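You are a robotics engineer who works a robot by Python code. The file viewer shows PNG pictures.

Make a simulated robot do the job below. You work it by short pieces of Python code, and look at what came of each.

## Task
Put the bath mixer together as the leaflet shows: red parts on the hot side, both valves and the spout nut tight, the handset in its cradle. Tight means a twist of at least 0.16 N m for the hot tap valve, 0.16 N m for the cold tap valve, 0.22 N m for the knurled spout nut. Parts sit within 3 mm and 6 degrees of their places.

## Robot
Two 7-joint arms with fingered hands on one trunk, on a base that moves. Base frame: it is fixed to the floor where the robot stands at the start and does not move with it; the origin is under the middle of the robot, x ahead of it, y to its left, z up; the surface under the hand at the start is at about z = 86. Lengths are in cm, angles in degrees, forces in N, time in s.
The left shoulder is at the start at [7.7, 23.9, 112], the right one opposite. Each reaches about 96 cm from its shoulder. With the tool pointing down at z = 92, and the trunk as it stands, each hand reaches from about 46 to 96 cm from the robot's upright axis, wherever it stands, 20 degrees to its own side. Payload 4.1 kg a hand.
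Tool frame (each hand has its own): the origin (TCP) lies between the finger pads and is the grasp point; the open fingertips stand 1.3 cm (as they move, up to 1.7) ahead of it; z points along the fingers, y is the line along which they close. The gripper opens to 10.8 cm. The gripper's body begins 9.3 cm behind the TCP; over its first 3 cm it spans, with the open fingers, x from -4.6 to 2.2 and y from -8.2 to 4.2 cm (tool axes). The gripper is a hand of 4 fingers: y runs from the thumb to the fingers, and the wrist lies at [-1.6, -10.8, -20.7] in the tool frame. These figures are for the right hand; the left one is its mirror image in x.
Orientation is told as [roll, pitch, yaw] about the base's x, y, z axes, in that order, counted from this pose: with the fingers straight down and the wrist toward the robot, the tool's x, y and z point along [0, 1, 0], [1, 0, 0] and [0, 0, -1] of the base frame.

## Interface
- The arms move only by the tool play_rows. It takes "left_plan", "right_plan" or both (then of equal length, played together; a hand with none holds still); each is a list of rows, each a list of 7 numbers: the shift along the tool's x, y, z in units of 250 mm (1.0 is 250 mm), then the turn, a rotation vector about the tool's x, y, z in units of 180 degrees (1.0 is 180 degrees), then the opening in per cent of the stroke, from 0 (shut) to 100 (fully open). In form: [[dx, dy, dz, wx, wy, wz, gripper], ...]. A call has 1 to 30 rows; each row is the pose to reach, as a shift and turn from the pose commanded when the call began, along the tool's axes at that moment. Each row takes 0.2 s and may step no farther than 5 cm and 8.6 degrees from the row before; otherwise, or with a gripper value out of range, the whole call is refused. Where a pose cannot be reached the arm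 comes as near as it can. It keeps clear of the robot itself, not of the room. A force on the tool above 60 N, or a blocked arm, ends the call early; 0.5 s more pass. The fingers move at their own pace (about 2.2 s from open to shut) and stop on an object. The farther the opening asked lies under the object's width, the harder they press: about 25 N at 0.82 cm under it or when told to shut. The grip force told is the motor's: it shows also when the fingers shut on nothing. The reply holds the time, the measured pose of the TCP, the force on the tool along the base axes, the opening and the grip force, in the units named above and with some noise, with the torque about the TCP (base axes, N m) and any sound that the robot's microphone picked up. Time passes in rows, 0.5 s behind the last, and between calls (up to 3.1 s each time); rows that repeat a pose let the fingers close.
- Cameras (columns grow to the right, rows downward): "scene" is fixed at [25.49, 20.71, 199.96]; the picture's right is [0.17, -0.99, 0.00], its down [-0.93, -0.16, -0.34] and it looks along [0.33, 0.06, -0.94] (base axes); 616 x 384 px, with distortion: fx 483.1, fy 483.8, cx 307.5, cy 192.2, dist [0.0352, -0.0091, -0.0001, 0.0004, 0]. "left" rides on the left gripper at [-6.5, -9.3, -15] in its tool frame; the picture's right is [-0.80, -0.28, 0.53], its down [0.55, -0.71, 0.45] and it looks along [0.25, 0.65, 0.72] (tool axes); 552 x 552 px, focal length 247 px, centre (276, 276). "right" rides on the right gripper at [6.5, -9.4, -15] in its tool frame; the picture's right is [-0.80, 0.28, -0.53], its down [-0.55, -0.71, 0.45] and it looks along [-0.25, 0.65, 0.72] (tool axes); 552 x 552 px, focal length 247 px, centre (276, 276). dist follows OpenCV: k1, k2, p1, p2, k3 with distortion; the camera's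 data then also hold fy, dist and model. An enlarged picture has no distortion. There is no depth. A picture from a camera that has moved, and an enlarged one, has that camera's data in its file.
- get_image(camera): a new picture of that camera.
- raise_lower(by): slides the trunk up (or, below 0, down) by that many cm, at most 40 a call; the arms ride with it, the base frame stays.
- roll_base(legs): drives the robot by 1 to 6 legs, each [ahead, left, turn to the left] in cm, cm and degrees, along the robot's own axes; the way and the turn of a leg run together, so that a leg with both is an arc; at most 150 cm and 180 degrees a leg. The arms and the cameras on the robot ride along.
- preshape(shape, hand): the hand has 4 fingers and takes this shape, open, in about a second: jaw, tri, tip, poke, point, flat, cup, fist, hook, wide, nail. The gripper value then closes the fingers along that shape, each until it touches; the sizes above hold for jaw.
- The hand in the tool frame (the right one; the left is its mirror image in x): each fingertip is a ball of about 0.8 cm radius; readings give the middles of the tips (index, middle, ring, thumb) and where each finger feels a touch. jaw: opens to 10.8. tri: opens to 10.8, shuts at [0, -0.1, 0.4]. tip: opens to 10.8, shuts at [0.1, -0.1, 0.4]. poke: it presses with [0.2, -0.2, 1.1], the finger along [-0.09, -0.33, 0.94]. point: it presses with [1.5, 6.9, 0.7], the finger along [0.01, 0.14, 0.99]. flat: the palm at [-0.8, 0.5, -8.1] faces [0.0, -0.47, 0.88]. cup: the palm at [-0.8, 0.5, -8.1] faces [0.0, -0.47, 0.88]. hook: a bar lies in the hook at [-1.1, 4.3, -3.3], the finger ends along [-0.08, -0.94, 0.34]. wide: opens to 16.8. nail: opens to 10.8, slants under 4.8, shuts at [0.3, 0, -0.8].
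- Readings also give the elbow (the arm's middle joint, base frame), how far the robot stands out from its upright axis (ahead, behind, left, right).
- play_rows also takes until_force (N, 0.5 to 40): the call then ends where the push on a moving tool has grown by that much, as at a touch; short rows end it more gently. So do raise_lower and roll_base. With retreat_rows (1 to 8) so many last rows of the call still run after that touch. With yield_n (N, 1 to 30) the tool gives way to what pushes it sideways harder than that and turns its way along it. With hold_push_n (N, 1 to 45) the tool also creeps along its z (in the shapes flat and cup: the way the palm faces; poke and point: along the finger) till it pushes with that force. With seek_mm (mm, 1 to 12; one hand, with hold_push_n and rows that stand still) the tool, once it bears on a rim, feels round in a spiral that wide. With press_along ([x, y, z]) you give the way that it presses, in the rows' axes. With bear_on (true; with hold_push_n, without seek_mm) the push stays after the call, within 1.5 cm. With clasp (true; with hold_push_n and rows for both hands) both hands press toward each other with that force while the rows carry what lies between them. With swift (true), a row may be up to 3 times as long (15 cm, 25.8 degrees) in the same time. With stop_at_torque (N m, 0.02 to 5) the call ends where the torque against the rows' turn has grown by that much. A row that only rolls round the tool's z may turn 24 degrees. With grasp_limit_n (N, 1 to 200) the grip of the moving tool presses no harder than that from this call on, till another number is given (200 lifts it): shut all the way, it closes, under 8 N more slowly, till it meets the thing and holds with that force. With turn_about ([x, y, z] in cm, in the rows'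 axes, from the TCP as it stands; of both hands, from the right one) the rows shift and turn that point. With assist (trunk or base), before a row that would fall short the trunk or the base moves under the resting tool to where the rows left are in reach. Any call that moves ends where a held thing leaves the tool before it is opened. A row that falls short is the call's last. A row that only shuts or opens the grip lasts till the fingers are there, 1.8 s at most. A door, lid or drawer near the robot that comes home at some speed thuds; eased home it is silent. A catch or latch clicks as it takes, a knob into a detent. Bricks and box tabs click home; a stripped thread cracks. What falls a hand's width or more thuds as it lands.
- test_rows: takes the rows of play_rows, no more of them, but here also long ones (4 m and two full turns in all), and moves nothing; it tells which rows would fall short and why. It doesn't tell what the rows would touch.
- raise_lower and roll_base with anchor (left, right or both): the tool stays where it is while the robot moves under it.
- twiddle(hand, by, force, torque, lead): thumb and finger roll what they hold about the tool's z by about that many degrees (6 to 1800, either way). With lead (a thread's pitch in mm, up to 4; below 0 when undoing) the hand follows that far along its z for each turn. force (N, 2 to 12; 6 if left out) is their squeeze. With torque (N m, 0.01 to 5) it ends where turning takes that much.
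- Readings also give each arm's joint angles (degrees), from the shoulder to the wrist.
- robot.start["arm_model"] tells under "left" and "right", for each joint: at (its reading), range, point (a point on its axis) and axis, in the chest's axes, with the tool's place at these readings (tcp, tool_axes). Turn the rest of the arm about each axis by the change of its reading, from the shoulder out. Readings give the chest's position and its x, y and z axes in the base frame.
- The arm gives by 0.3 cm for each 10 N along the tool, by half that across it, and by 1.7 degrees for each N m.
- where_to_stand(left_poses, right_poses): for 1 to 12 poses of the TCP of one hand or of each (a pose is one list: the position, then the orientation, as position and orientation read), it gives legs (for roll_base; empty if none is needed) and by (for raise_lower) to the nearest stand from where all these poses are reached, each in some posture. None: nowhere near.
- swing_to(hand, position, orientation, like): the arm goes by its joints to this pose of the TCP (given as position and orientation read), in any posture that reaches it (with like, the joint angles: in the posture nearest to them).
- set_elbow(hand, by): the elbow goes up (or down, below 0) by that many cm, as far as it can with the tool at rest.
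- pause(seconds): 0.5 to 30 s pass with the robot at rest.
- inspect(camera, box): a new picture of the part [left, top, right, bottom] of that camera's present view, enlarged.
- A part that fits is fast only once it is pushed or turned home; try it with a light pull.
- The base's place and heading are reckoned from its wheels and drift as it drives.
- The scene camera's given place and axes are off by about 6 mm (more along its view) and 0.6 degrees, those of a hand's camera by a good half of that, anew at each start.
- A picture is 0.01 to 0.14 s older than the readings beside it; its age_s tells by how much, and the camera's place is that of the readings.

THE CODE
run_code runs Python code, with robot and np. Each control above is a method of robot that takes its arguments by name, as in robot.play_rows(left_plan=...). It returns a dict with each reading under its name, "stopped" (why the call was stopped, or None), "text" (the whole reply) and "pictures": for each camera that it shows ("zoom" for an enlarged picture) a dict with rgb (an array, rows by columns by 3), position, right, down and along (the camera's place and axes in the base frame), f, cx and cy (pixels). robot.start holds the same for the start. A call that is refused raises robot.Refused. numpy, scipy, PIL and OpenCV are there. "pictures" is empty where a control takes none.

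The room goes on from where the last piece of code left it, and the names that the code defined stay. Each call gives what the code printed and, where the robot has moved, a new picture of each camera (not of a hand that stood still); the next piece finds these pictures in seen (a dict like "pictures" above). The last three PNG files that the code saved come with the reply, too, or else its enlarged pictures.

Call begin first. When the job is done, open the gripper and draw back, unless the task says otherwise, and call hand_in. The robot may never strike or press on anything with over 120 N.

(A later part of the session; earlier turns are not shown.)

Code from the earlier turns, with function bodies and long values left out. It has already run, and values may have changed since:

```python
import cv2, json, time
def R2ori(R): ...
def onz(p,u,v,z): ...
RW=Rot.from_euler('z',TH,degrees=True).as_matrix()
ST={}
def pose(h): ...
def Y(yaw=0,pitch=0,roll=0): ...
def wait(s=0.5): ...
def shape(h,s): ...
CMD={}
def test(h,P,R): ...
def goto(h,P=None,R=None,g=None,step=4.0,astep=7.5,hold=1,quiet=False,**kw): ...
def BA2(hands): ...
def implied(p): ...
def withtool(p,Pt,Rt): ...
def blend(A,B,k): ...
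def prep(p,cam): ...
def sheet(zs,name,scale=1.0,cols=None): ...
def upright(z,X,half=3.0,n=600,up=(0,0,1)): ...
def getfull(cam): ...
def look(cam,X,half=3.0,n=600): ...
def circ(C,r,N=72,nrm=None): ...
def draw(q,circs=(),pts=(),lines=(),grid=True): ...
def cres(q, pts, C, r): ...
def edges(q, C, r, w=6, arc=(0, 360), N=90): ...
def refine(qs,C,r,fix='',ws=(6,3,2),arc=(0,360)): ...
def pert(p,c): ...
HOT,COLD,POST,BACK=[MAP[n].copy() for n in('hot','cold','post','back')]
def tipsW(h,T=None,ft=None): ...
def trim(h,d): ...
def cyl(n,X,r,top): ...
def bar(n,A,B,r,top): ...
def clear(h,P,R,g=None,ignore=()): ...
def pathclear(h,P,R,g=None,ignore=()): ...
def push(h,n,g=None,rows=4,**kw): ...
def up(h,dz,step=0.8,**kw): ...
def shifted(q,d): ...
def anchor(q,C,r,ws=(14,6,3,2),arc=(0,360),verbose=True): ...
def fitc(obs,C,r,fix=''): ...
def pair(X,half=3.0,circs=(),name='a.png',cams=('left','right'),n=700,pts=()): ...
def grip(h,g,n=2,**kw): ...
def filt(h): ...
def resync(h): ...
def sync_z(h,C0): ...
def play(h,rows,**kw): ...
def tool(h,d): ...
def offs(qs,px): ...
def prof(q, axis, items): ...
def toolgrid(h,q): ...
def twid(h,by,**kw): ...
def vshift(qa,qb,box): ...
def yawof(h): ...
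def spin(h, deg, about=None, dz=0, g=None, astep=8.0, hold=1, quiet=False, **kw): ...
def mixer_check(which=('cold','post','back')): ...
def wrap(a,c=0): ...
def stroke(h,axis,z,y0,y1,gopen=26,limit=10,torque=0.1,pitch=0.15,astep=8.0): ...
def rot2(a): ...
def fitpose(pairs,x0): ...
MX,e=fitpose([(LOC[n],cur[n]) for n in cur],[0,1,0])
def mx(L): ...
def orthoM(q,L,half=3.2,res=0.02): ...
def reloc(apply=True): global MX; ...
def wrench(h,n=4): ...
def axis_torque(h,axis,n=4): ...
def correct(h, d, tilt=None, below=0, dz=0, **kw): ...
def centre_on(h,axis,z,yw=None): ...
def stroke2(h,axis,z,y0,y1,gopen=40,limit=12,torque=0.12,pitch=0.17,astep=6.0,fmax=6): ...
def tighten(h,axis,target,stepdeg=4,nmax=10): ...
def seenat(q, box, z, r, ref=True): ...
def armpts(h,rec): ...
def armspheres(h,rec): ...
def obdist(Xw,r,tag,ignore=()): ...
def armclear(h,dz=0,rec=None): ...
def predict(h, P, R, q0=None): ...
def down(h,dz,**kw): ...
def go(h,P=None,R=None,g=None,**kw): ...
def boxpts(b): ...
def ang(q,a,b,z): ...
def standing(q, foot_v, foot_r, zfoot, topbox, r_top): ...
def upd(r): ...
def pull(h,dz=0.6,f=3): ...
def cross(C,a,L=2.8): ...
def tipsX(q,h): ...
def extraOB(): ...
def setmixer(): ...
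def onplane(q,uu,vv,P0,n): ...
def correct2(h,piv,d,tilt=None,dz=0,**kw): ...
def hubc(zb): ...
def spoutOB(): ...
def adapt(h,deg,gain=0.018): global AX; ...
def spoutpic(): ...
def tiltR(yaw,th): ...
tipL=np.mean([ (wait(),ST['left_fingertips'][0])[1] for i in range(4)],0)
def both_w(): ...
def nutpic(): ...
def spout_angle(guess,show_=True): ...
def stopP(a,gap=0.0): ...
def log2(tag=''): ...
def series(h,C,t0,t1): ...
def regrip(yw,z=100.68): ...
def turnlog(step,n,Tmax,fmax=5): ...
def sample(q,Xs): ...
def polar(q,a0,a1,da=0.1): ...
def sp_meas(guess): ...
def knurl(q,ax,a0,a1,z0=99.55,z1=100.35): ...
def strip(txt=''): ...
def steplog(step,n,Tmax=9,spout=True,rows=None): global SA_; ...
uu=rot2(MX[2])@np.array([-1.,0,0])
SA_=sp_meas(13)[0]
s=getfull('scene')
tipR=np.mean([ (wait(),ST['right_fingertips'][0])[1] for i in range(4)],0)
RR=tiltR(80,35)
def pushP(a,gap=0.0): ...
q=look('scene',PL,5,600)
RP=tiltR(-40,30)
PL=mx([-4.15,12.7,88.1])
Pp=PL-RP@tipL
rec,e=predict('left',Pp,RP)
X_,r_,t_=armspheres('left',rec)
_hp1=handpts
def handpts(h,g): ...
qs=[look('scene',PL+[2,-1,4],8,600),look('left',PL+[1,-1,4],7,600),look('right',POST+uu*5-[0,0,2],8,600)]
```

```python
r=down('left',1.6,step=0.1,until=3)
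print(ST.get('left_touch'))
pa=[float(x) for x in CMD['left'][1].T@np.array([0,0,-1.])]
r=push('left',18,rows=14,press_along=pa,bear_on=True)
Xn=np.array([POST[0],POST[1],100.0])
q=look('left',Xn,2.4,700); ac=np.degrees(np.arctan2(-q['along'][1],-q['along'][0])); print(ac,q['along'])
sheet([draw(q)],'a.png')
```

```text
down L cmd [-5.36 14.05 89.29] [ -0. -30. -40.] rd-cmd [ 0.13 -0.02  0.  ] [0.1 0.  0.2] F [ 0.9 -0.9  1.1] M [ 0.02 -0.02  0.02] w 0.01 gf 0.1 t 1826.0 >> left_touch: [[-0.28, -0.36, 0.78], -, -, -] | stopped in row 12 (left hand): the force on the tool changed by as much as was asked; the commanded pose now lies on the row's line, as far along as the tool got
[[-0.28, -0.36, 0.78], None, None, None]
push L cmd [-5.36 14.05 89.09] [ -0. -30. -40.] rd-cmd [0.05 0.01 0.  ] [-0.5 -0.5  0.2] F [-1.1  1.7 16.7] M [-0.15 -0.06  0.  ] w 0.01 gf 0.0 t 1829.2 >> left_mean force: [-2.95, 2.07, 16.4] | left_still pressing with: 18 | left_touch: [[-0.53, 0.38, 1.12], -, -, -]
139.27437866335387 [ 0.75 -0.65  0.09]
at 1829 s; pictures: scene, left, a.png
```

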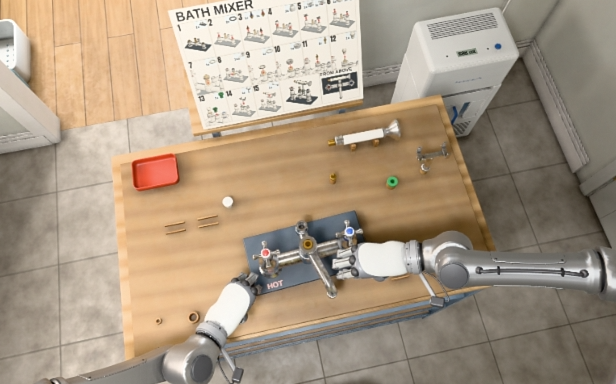

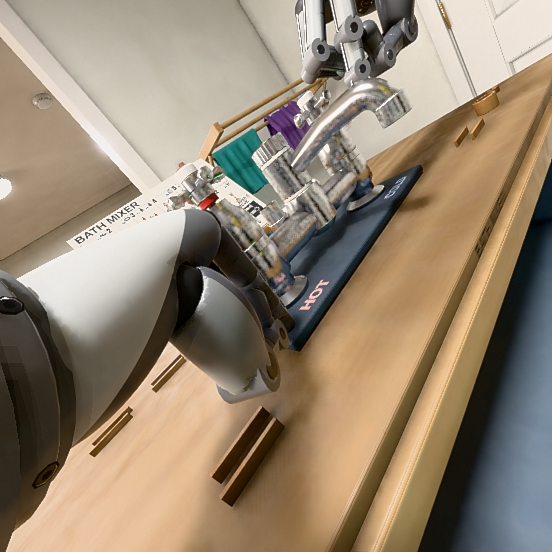

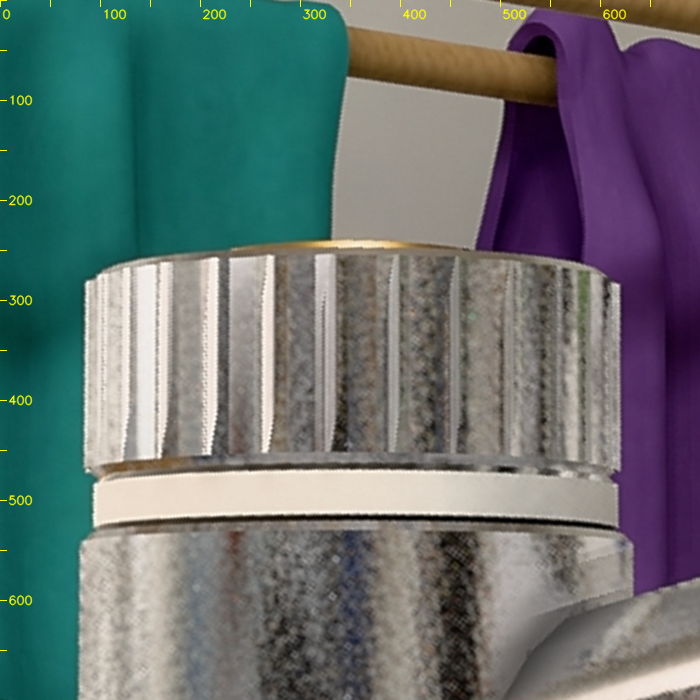

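```python
def strip2(txt=''):
    q=look('left',Xn,2.4,700); K=q['rgb'][300:345].copy()
    K=np.hstack([K,np.zeros((K.shape[0],300,3),np.uint8)]); cv2.putText(K,txt,(705,30),0,0.55,(255,255,0),1,cv2.LINE_AA); return K
def sprow(a,rows,fmax=11):
    r=goto('right',pushP(a),RR,step=0.05,hold=2,until_force=6,quiet=True)
    r2=wait(0.5); F=RW.T@np.array(r2['right_mean force']); Fl=RW.T@np.array(r2['left_mean force'])
    s=sp_meas(a+1)[0]; d=(CMD['right'][0]-POST)/100
    t='%.1f s%.1f F%.1f T%.2f'%(a,s,np.hypot(*F[:2]),d[0]*F[1]-d[1]*F[0]); print(t,F.round(1),'L',Fl.round(1),'stop' if r['stopped'] else ''); rows.append(strip2(t))
    return np.hypot(*F[:2])>fmax
rows=[strip2('start')]
goto('right',pushP(14.2,0.15),RR,step=0.1,until_force=3,quiet=True)
for a in(14,13,12,11,10,9):
    if sprow(a,rows): break
sheet(rows,'a.png',cols=1); reloc(False)
```

```text
14.0 s14.1 F1.5 T0.13 [ 0.8 -1.2 -0.4] L [-1.8 -4.6 17.7] 
13.0 s13.6 F3.1 T0.26 [ 0.5 -3.1 -0.8] L [-1.7 -4.2 17.6] 
12.0 s13.2 F5.7 T0.51 [ 2.8 -5.   0.4] L [-2.2 -3.5 17.8] 
11.0 s12.9 F7.6 T0.67 [ 4.2 -6.4  0.3] L [-1.7 -3.2 17.9] 
10.0 s12.8 F6.0 T0.53 [ 2.3 -5.5 -0.3] L [-1.7 -3.9 18. ] 
9.0 s12.1 F11.2 T0.93 [  1.2 -11.1   0.1] L [-1.1 -1.9 18. ] 
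  mark H moved [0.008, 0.035] 0.97
  mark C hidden 0.09
at 1845 s; pictures: scene, right, a.png
```

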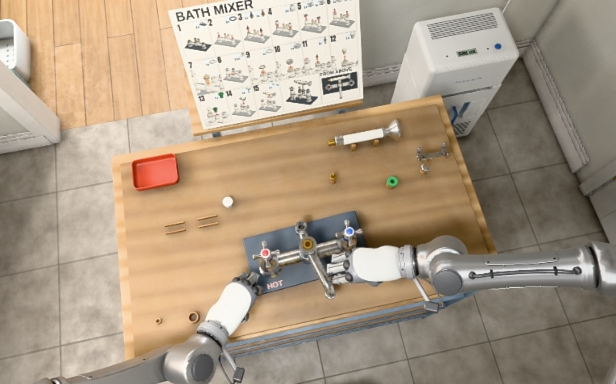

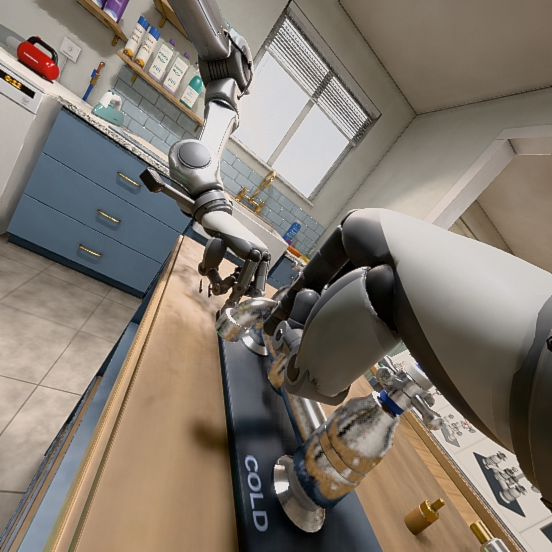

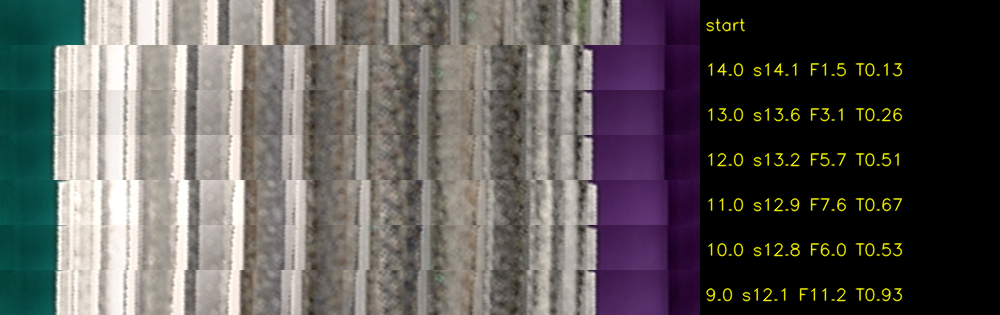

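```python
goto('right',pushP(13.5,1.0),RR,step=0.15,quiet=True)
qs=[look('left',[POST[0],POST[1],99.5],1.3+0.9,900),look('left',[POST[0],POST[1],95.4],2.2,900)]
sheet([draw(q) for q in qs],'a.png'); print(qs[0]['position'],sp_meas(13)[0]); reloc(False)
```

```text
[-21.42  19.34  97.57] 12.75
  mark H moved [0.01, 0.031] 0.97
  mark C hidden 0.18
at 1848 s; pictures: scene, right, a.png
```

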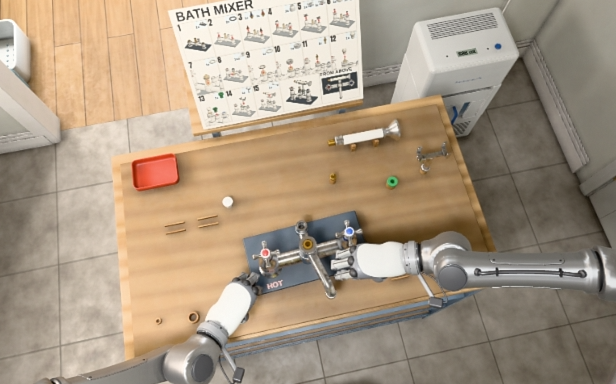

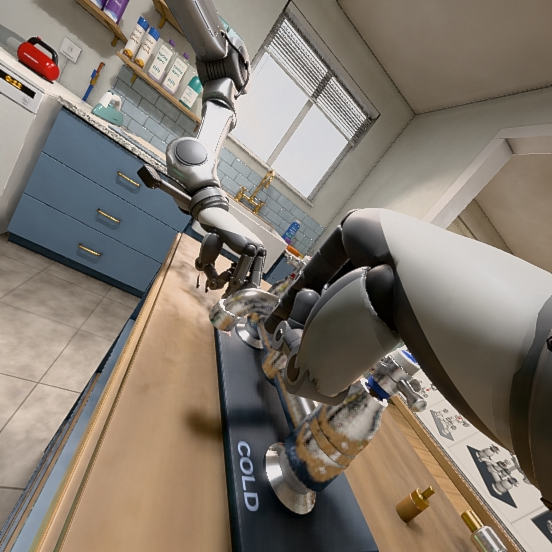

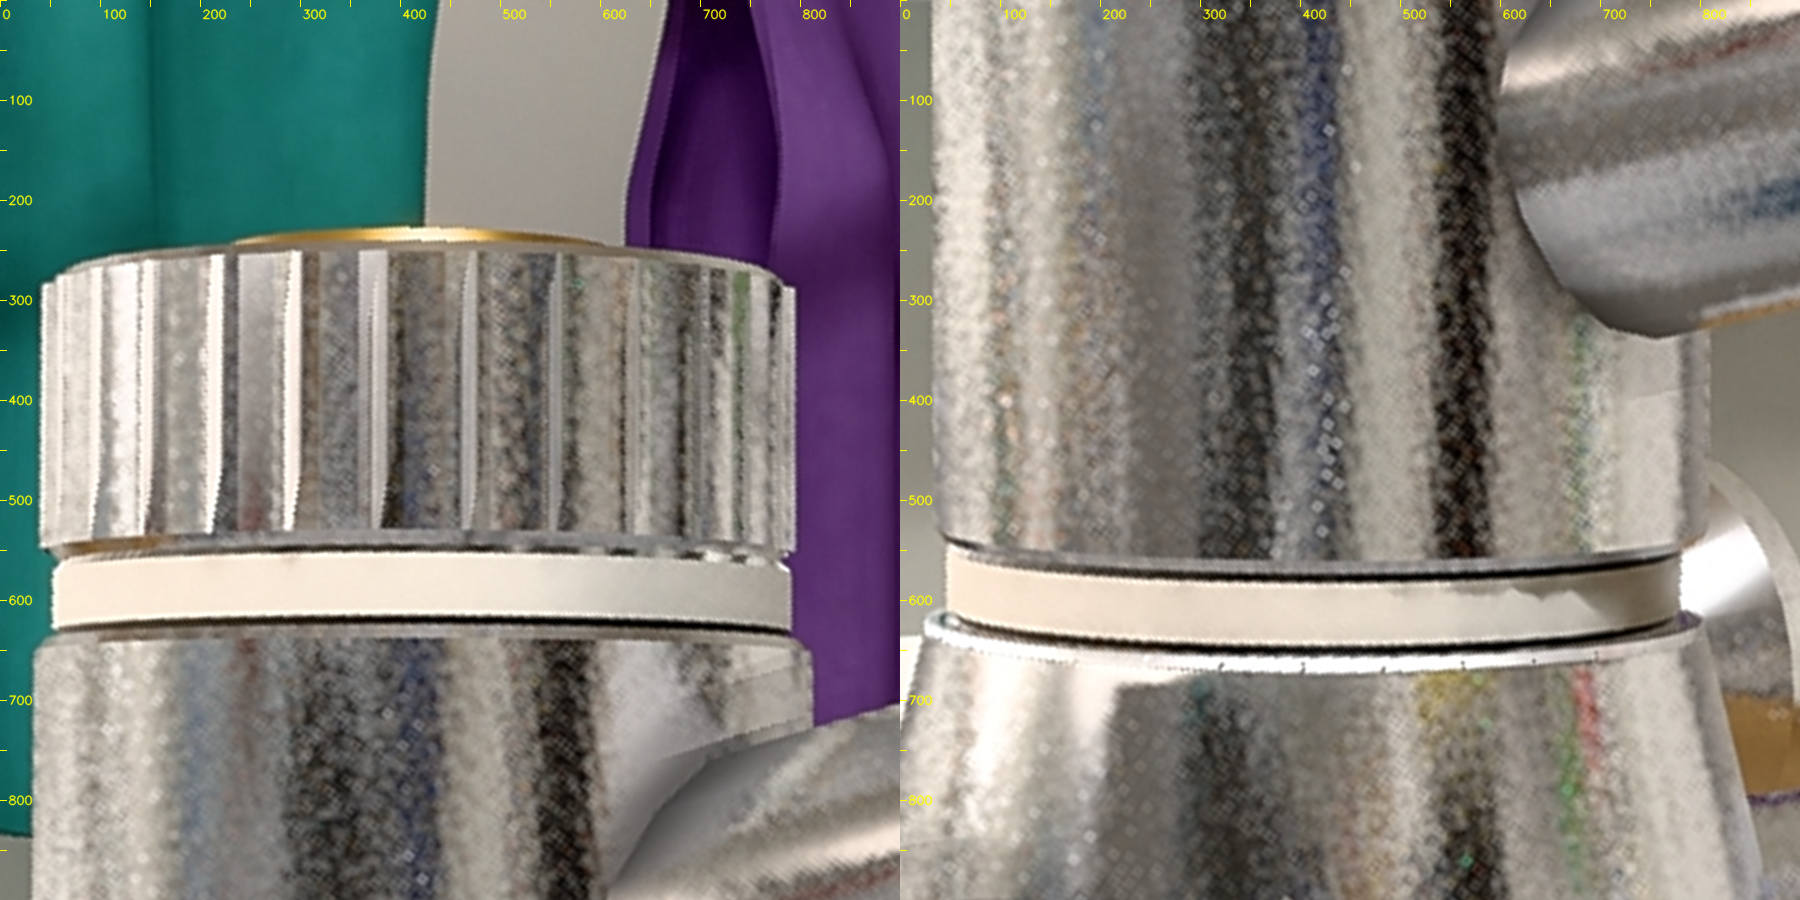

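```python
r=push('left',24,rows=8,press_along=pa,bear_on=True)
def pushP(a,gap=0.0):
    u_=rot2(MX[2]+a)@np.array([-1.,0,0]); n_=np.array([u_[1],-u_[0],0])
    return np.r_[(POST+u_*10.75-n_*(1.95+gap))[:2],96.1]-RR@tipR
P1=pushP(12.8,1.0)
goto('right',[P1[0],P1[1],CMD['right'][0][2]],RR,step=0.4,until_force=2,quiet=True)
goto('right',P1,RR,step=0.3,until_force=2,quiet=True)
goto('right',pushP(12.8,0.1),RR,step=0.1,until_force=2)
u_=rot2(MX[2]+12.8)@np.array([-1.,0,0]); Xo=np.r_[(POST+u_*10.75)[:2],96.6]
qs=[look(c,Xo,4.5,600) for c in('scene','left','right')]
sheet([draw(q) for q in qs],'a.png')
```

```text
push L cmd [-5.36 14.05 89.35] [ -0. -30. -40.] rd-cmd [-0.08 -0.26  0.  ] [-0.5 -0.3  0.1] F [-2.  -1.7 25.1] M [-0.16  0.07  0.01] w 0.01 gf 0.0 t 1850.0 >> left_mean force: [-1.17, -2.87, 23.23] | left_still pressing with: 24 | left_touch: [[-0.59, -0.39, 0.94], -, -, -]
 R cmd [-9.88 -3.83 96.34] [  0. -35.  80.] rd-cmd [ 0.07  0.14 -0.04] [ 0.1 -0.2 -0.4] F [-0.1 -1.1  0.2] M [-0.02 -0.02 -0.01] w 0.03 gf 0.1 t 1856.0 >> left_still pressing with: 24 | left_touch: [[-0.56, -0.46, 0.93], -, -, -]
at 1856 s; pictures: scene, right, a.png
```

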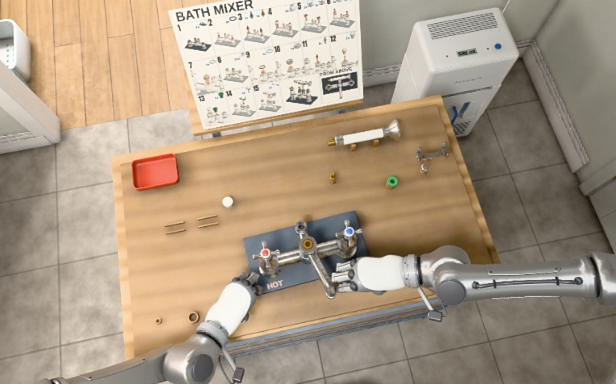

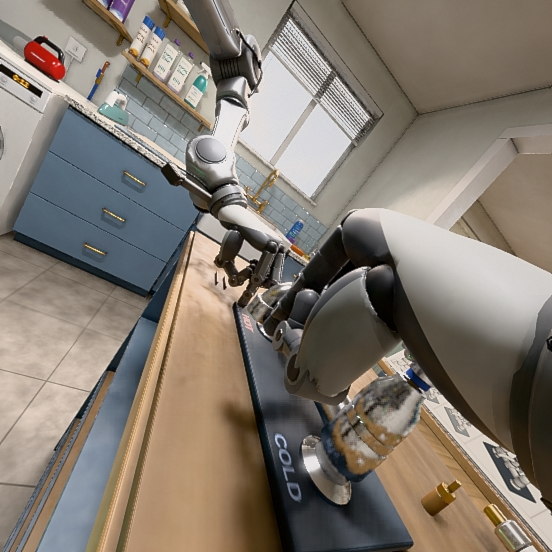

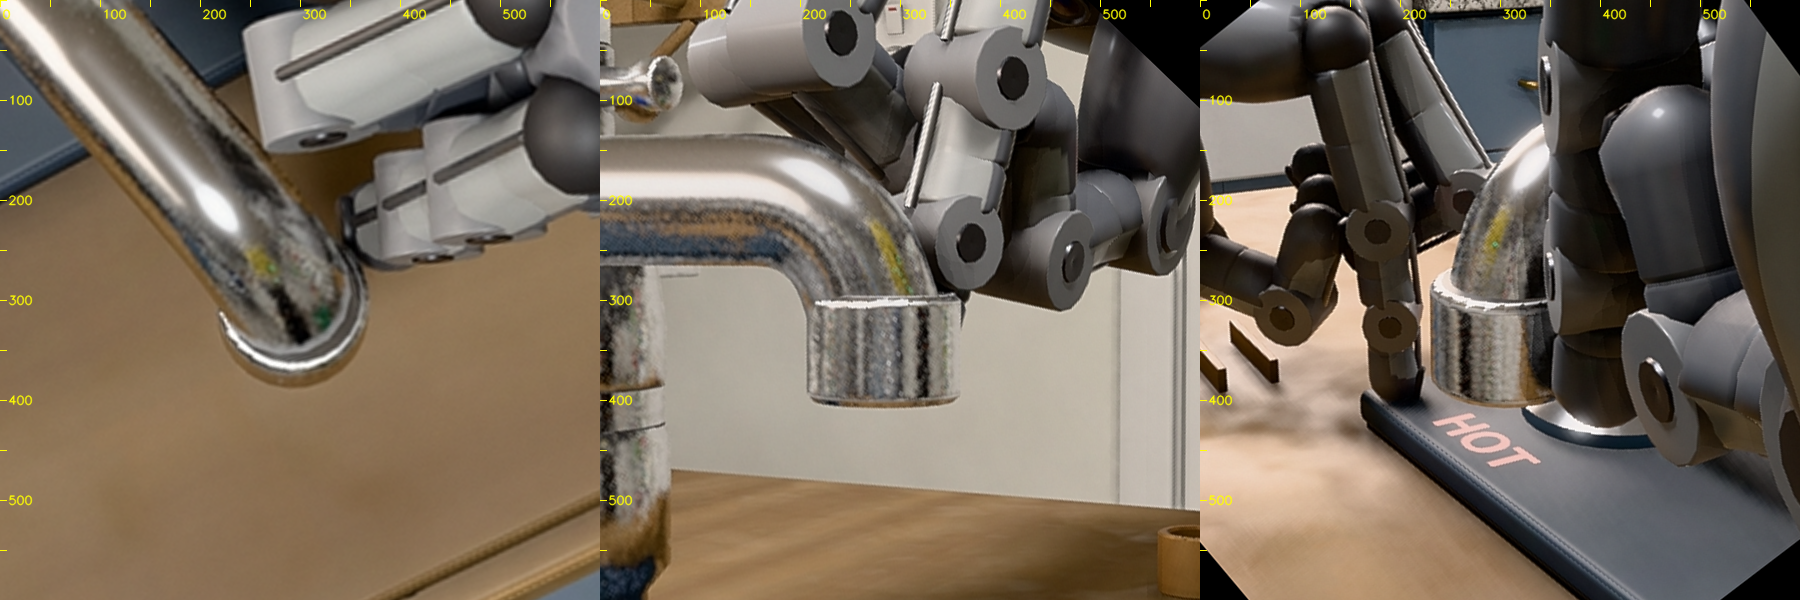

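```python
rows=[strip2('start')]
for a in(12,11,10,9,8.2,7.4,6.6):
    if sprow(a,rows,12.5): break
sheet(rows,'a.png',cols=1); reloc(False)
```

```text
12.0 s12.2 F3.0 T0.33 [ 1.6 -2.6 -0.4] L [-2.4 -1.9 25.3] 
11.0 s11.7 F7.2 T0.76 [ 1.9 -6.9 -0.3] L [-1.3 -0.5 24.3] 
10.0 s11.9 F3.2 T0.35 [ 1.3 -2.9  0.3] L [-1.8 -1.6 23.8] 
 R cmd [-10.19  -3.54  96.3 ] [ -0.1 -35.   79.8] rd-cmd [0. 0. 0.] [0. 0. 0.] F [-1.  -7.2 -2.5] M [-0.06  0.    0.03] w 0.03 gf 0.1 t 1864.5 >> left_still pressing with: 24 | left_touch: [[-0.69, -0.4, 0.86], -, -, -] | right_mean force: [4.31, -7.12, 2.3] | right_touch: [[0.51, 0.24, 1.2], -, -, -] | stopped in row 6 (right hand): the force on the tool changed by as much as was asked; the commanded pose now lies on the row's line, as far along as the tool got
9.0 s11.3 F7.1 T0.70 [ 0.  -7.1 -1.7] L [-0.6  0.2 24.8] stop
8.2 s10.0 F5.0 T0.54 [ 1.5 -4.8  0.9] L [-2.6 -0.7 24.5] 
7.4 s9.9 F5.6 T0.59 [ 1.3 -5.4  0.6] L [-1.8 -1.  24.4] 
6.6 s10.0 F5.6 T0.52 [-0.8 -5.5 -0.5] L [-1.2 -0.6 24.3] 
  mark H moved [0.025, 0.072] 0.97
  mark C hidden 0.17
at 1873 s; pictures: scene, right, a.png
```

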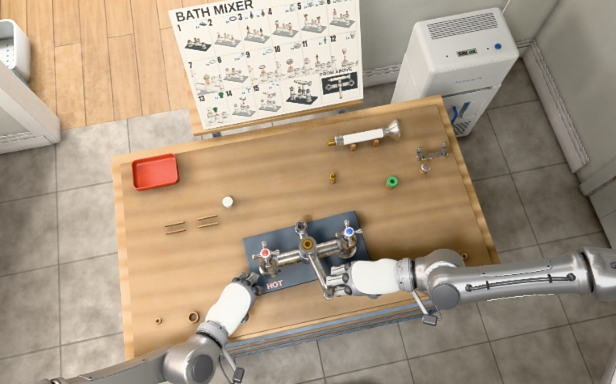

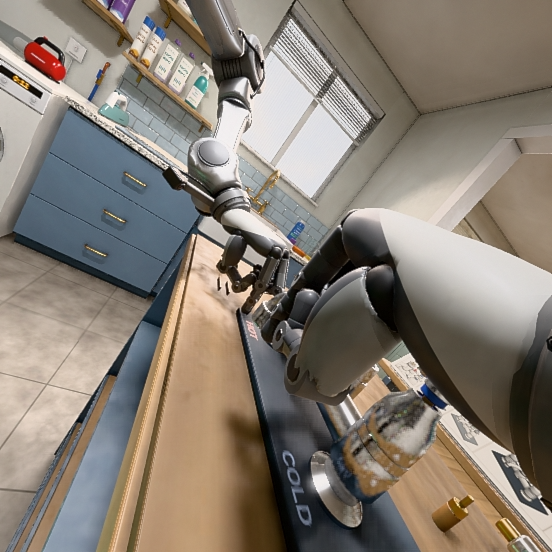

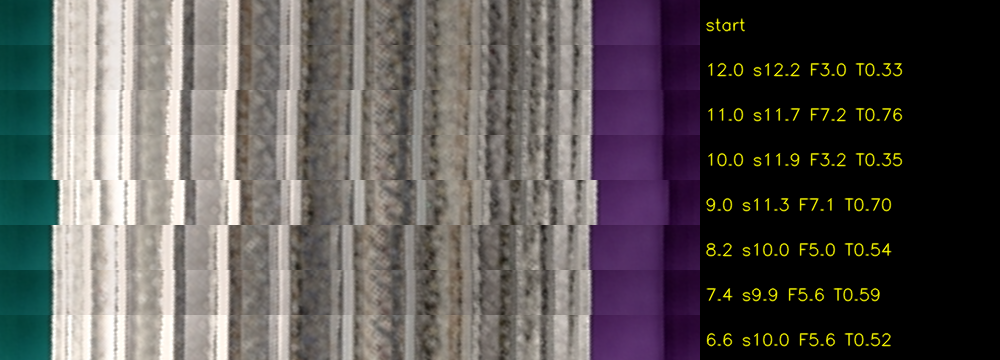

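```python
u_=rot2(MX[2]+10)@np.array([-1.,0,0]); Xo=np.r_[(POST+u_*10.75)[:2],96.6]
qs=[look(c,Xo,4.0,600) for c in('scene','left','right')]
sheet([draw(q) for q in qs],'a.png'); print(ST['right_fingertips'],ST['right_touch'],CMD['right'][0],pose('right')[0])
```

```text
[[0.37, -0.91, -0.13], [-1.09, -0.43, -5.17], [-2.7, -0.79, -6.02], [0.59, -0.36, -4.42]] [[0.66, -0.06, 0.15], None, None, None] [-10.38  -2.65  96.34] [-10.42  -2.45  96.47]
at 1873 s; pictures: a.png
```

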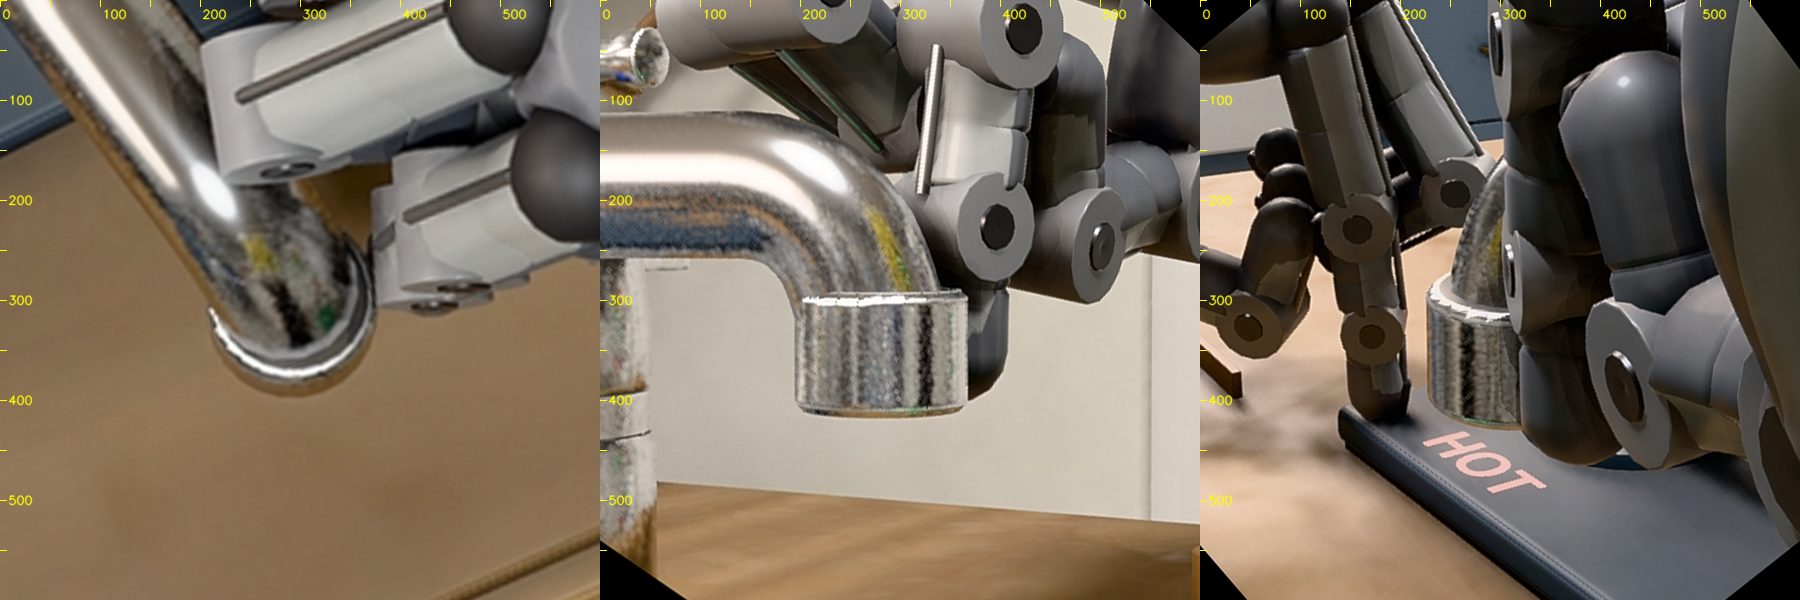

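```python
goto('right',pushP(10,2.5),RR,step=0.3,quiet=True)
go('right',[-11,-9,104],RR,quiet=True); go('right',[-9,-6,107],Y(82),quiet=True)
shape('right','tip'); grip('right',36,2,grasp_limit_n=200)
th=np.mean([ (wait(),ST['right_fingertips'][3])[1] for i in range(4)],0); print(th)
RR=Y(85)
def pushP(a,gap=0.0):
    u_=rot2(MX[2]+a)@np.array([-1.,0,0]); n_=np.array([u_[1],-u_[0],0])
    return np.r_[(POST+u_*8.6-n_*(1.8+gap))[:2],98.25]-RR@th
SA_=sp_meas(10)[0]; print(SA_)
P1=pushP(SA_,0.7); print(clear('right',P1,RR,36),clear('right',pushP(-4),RR,36))
go('right',P1+[0,0,5],RR,quiet=True)
r=down('right',5,step=0.3,until=2.5)
u_=rot2(MX[2]+SA_)@np.array([-1.,0,0]); Xo=np.r_[(POST+u_*8.6)[:2],98.2]
qs=[look(c,Xo,4.5,600) for c in('scene','left','right')]
sheet([draw(q) for q in qs],'a.png')
```

```text
grip R cmd [ -8.97  -5.96 106.99] [-0.  0. 82.] rd-cmd [ 0.09  0.11 -0.03] [-0.  -0.2 -0.1] F [ 0.5 -0.1 -1.2] M [-0.03  0.01 -0.03] w 3.91 gf 0.1 t 1882.5 >> left_still pressing with: 24 | left_touch: [[-0.55, -0.19, 1.01], -, -, -] | right_mean force: [0.13, -0.05, -0.05]
[-0.23 -2.81  0.27]
10.5
[(3.08, 'post', 'ring'), (4.26, 'cold', 'thumb2'), (5.0, 'hot', 'ring')] [(3.24, 'hot', 'ring'), (4.2, 'post', 'ring'), (6.13, 'cold', 'thumb2')]
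down R cmd [-8.11 -0.35 98.56] [-0.   0.  84.9] rd-cmd [0.01 0.08 0.11] [-0.1 -0.1 -0.4] F [0.3 0.2 0.9] M [ 0.01 -0.    0.02] w 3.92 gf 0.0 t 1890.5 >> left_still pressing with: 24 | left_touch: [[-0.58, -0.2, 1.04], -, -, -] | right_mean force: [0.14, 0.28, -0.16]
at 1891 s; pictures: scene, right, a.png
```

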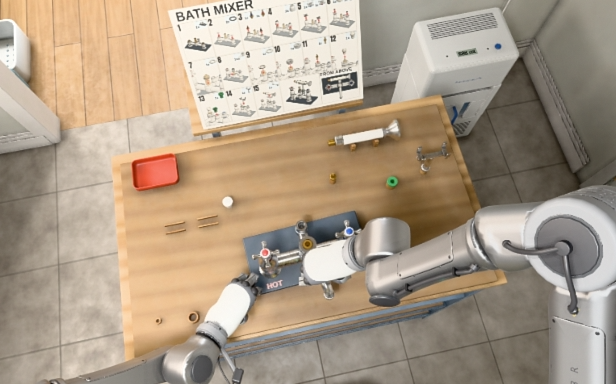

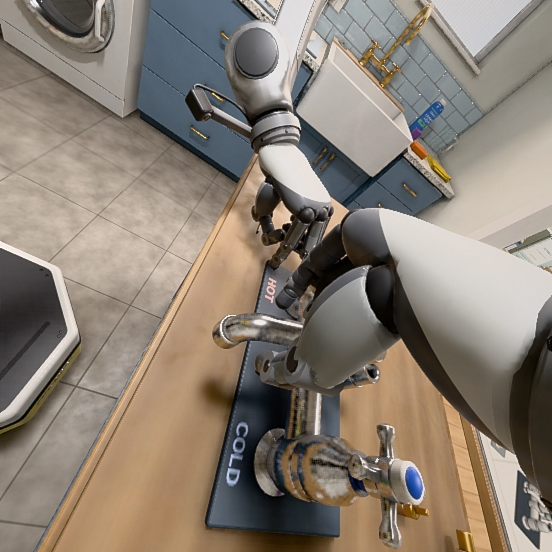

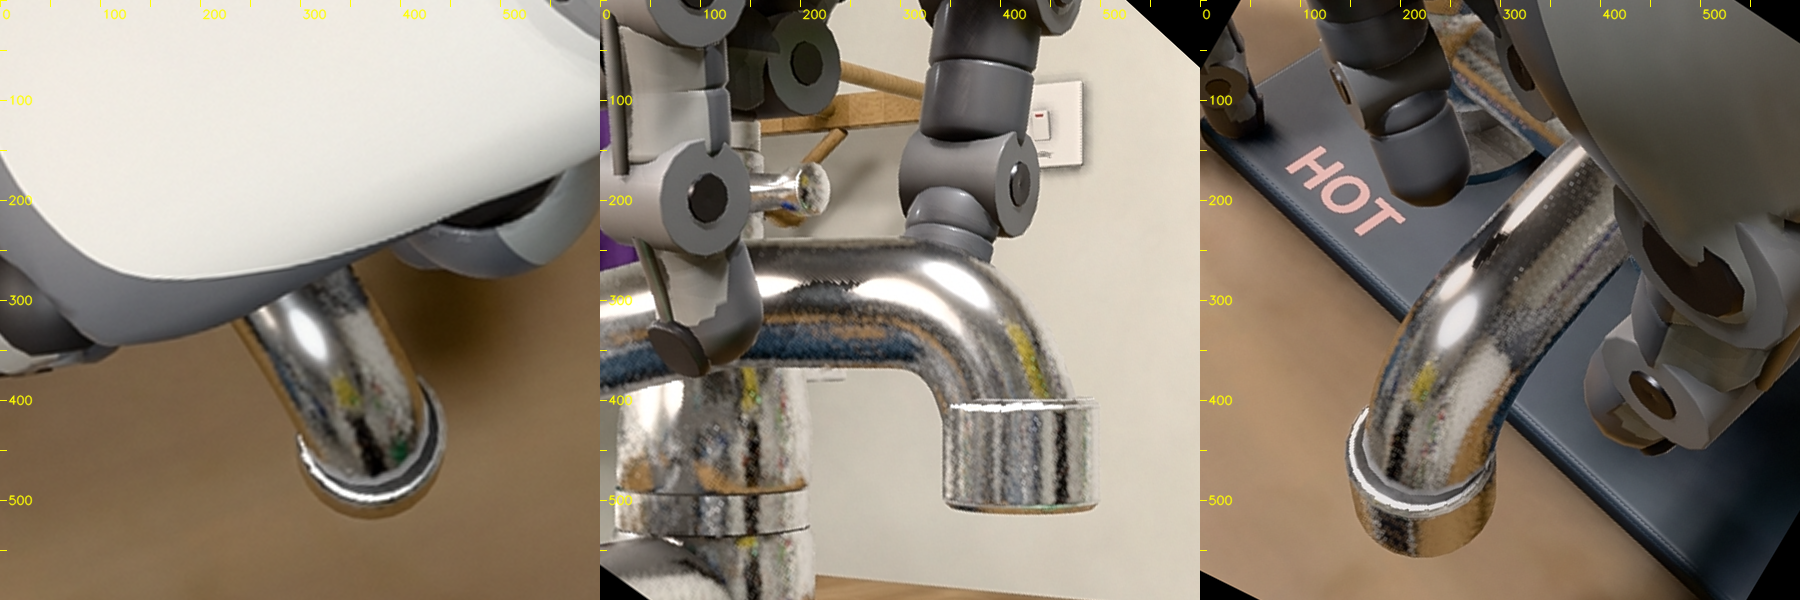

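```python
def sprow(a,rows,fmax=11):
    global SA_
    r=goto('right',pushP(a),RR,step=0.05,hold=2,until_force=9,quiet=True)
    r2=wait(0.5); F=RW.T@np.array(r2['right_mean force']); Fl=RW.T@np.array(r2['left_mean force'])
    SA_=sp_meas(SA_-0.5)[0]; d=(CMD['right'][0]+RR@th-POST)/100
    t='%.1f s%.1f F%.1f T%.2f'%(a,SA_,np.hypot(*F[:2]),d[0]*F[1]-d[1]*F[0]); print(t,F.round(1),'L',Fl.round(1),ST['right_fingertips'][3],'stop' if r['stopped'] else ''); rows.append(strip2(t))
    return np.hypot(*F[:2])>fmax or SA_<3
rows=[strip2('start')]
goto('right',pushP(SA_,0.1),RR,step=0.1,until_force=3,quiet=True)
for a in(9.5,8.5,7.5,6.5,5.5,4.5,3.5,2.5):
    if sprow(a,rows,13): break
sheet(rows,'a.png',cols=1); reloc(False)
```

```text
9.5 s10.4 F1.4 T0.12 [ 0.2 -1.4  0.5] L [-0.4  0.3 22.9] [-0.16, -2.82, 0.3] 
8.5 s9.1 F3.3 T0.29 [ 1.2 -3.1 -0. ] L [-4.7  0.3 25.2] [-0.16, -2.82, 0.3] 
7.5 s9.9 F4.9 T0.43 [ 1.7 -4.6 -0.9] L [-2.8 -0.8 25. ] [-0.22, -2.97, 0.33] 
6.5 s9.7 F6.8 T0.60 [ 2.  -6.5  1.8] L [-2.  -0.3 25.4] [-0.3, -2.76, 0.36] 
5.5 s9.3 F9.0 T0.79 [ 3.1 -8.4  1.2] L [-0.8 -0.8 25.5] [-0.18, -2.81, 0.3] 
4.5 s9.0 F10.6 T0.93 [  3.2 -10.1   0.7] L [-0.8 -0.4 25. ] [-0.18, -2.81, 0.3] 
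3.5 s7.2 F6.5 T0.57 [ 2.8 -5.9  0.9] L [ 0.1 -1.  24.4] [-0.2, -2.76, 0.27] 
2.5 s7.2 F6.0 T0.51 [ 3.2 -5.1  0.4] L [-0.3 -0.9 24.9] [-0.24, -2.71, 0.22] 
  mark H moved [0.037, 0.121] 0.98
  mark C hidden 0.1
at 1909 s; pictures: scene, right, a.png
```

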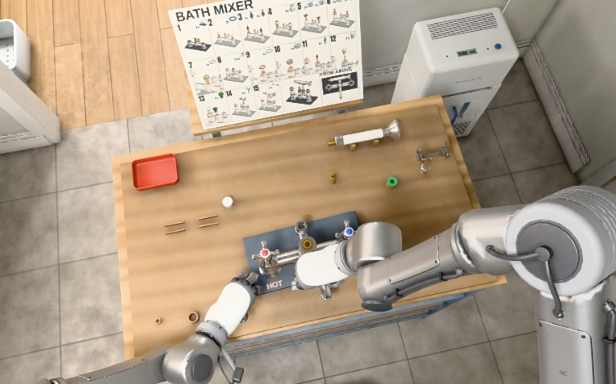

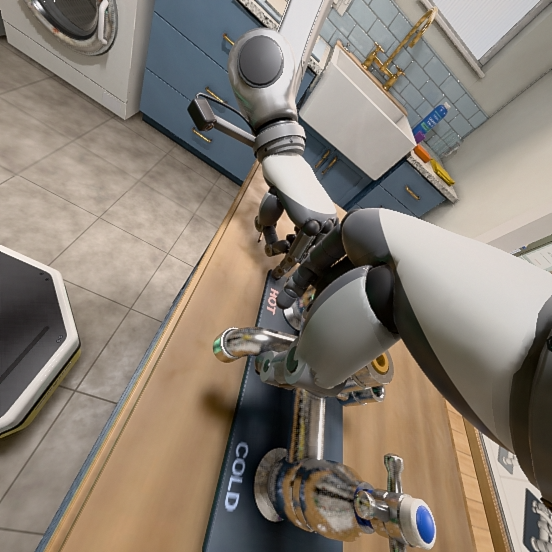

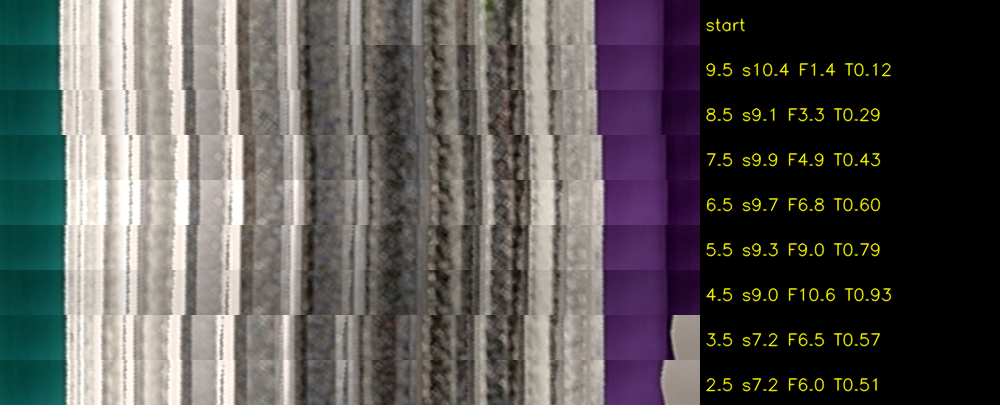

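```python
u_=rot2(MX[2]+7.2)@np.array([-1.,0,0]); Xo=np.r_[(POST+u_*8.6)[:2],98.2]
qs=[look(c,Xo,4.5,600) for c in('scene','left','right')]
sheet([draw(q,[],[Xo]) for q in qs],'a.png'); print(ST['right_touch'],CMD['right'][0],pose('right')[0],R2ori(pose('right')[1]),wrench('right',3))
```

```text
[None, None, None, [-0.12, -2.49, 0.25]] [-8.75  1.45 98.52] [-8.67  1.22 98.48] [-0.1  0.1 85.2] (array([ 2.99, -5.32,  0.75]), array([-0.03,  0.01,  0.09]))
at 1911 s; pictures: scene, a.png
```

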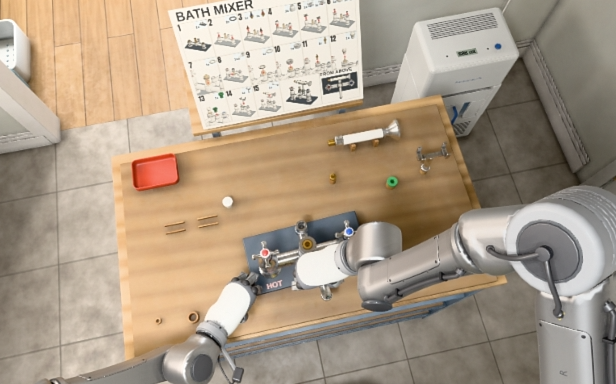

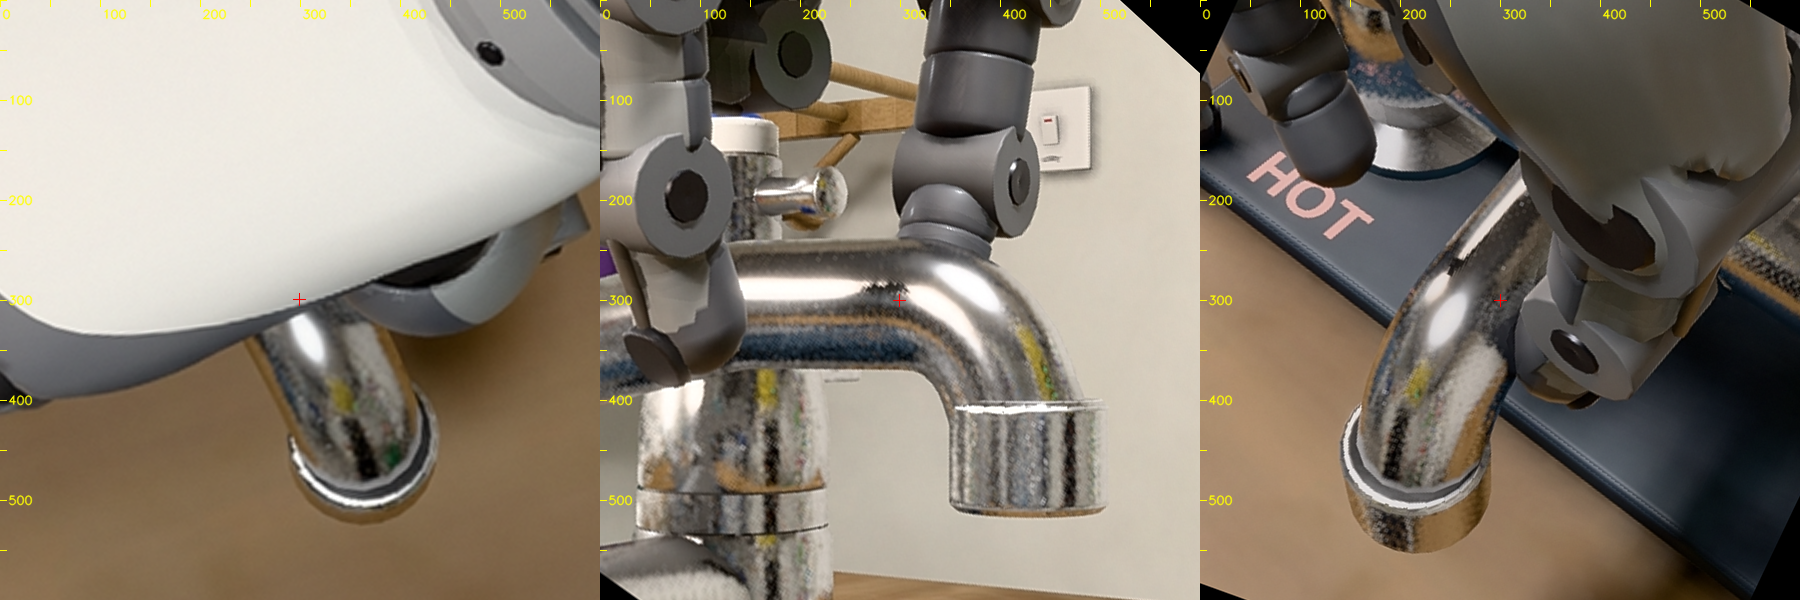

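```python
rows=[strip2('start')]
a=2.5
for k in range(10):
    a-=1
    big=sprow(a,rows,14)
    if SA_<0.8 or (big and SA_>=3): break
sheet(rows,'a.png',cols=1); reloc(False)
```

```text
1.5 s7.1 F6.8 T0.59 [ 2.3 -6.4  1.8] L [ 0.2 -0.9 24.4] [-0.16, -2.9, 0.38] 
0.5 s6.8 F8.8 T0.77 [ 2.8 -8.3  2.1] L [-0.1 -0.1 24.6] [-0.21, -2.89, 0.29] 
-0.5 s6.5 F10.7 T0.94 [  3.3 -10.2   0.7] L [ 0.   0.7 24.1] [-0.21, -2.89, 0.29] 
-1.5 s6.0 F12.6 T1.10 [  4.6 -11.7   2.4] L [ 0.4  0.7 24.7] [-0.21, -2.89, 0.29] 
-2.5 s2.5 F10.1 T0.89 [ 1.8 -9.9  1.1] L [-0.  -0.6 24.2] [-0.15, -2.61, 0.22] 
-3.5 s2.5 F8.8 T0.77 [ 2.2 -8.5  1.9] L [-0.1 -0.4 24.9] [-0.27, -2.81, 0.32] 
-4.5 s2.3 F9.8 T0.86 [ 0.9 -9.8  1.3] L [ 0.4  0.  24.8] [-0.16, -2.92, 0.31] 
-5.5 s2.1 F11.8 T1.03 [  2.8 -11.4   0.6] L [ 0.4  0.6 25. ] [-0.16, -2.92, 0.31] 
-6.5 s1.7 F14.0 T1.23 [  2.4 -13.8   1. ] L [ 0.1  1.8 24.5] [-0.16, -2.92, 0.31] 
-7.5 s-0.8 F13.0 T1.14 [  1.3 -12.9   1.4] L [ 0.2  0.7 24.4] [-0.23, -2.75, 0.23] 
  mark H moved [0.038, 0.145] 0.98
  mark C hidden 0.2
at 1931 s; pictures: scene, right, a.png
```

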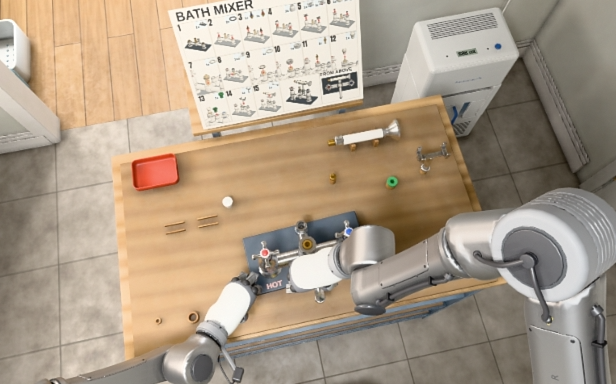

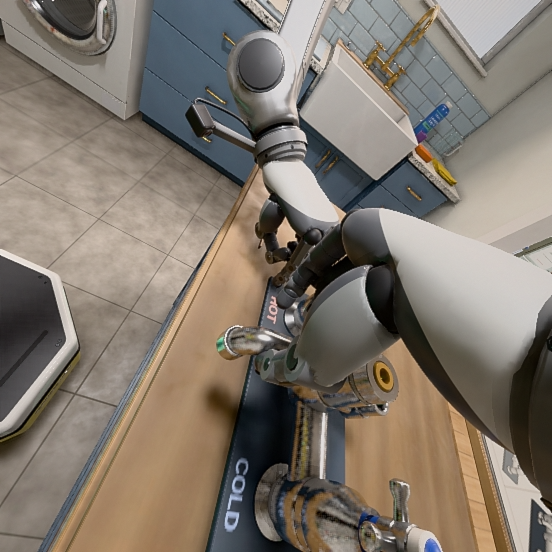

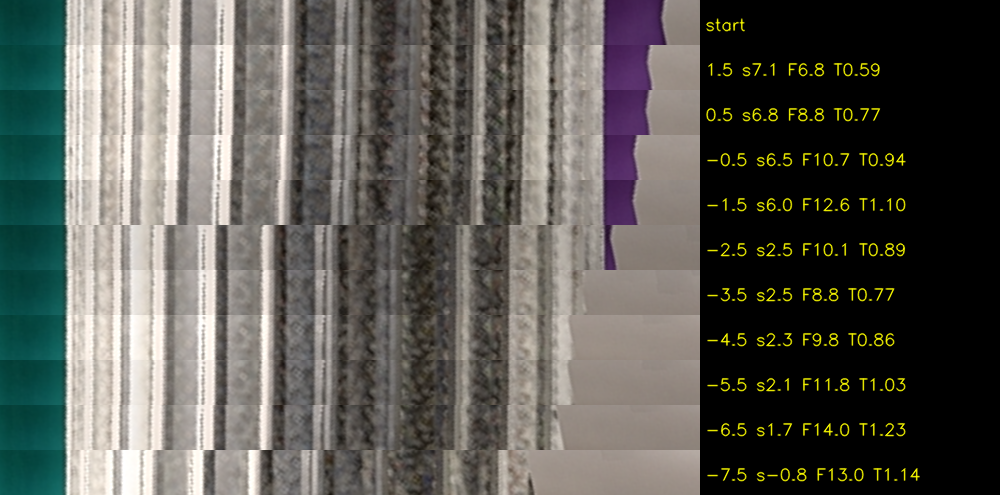

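```python
goto('right',pushP(1.5,0.5),RR,step=0.12,quiet=True)
print(wrench('right',1)[0]); rows=[strip2('eased')]
up('right',7,step=0.8,until_force=3,quiet=True)
go('right',[-5,-12,108],Y(70),quiet=True); go('right',[2,-19,108],Y(55),quiet=True)
reloc(); print(sp_meas(0)[0]); rows.append(strip2('free'))
sheet(rows,'a.png',cols=1)
```

```text
[ 0.15 -0.07  0.13]
  mark H moved [0.04, 0.129] 0.97
  mark C moved [-0.041, 0.134] 1.0
  mixer [-0.413, 1.437, 3.334]
0.6500000000000004
at 1941 s; pictures: scene, right, a.png
```

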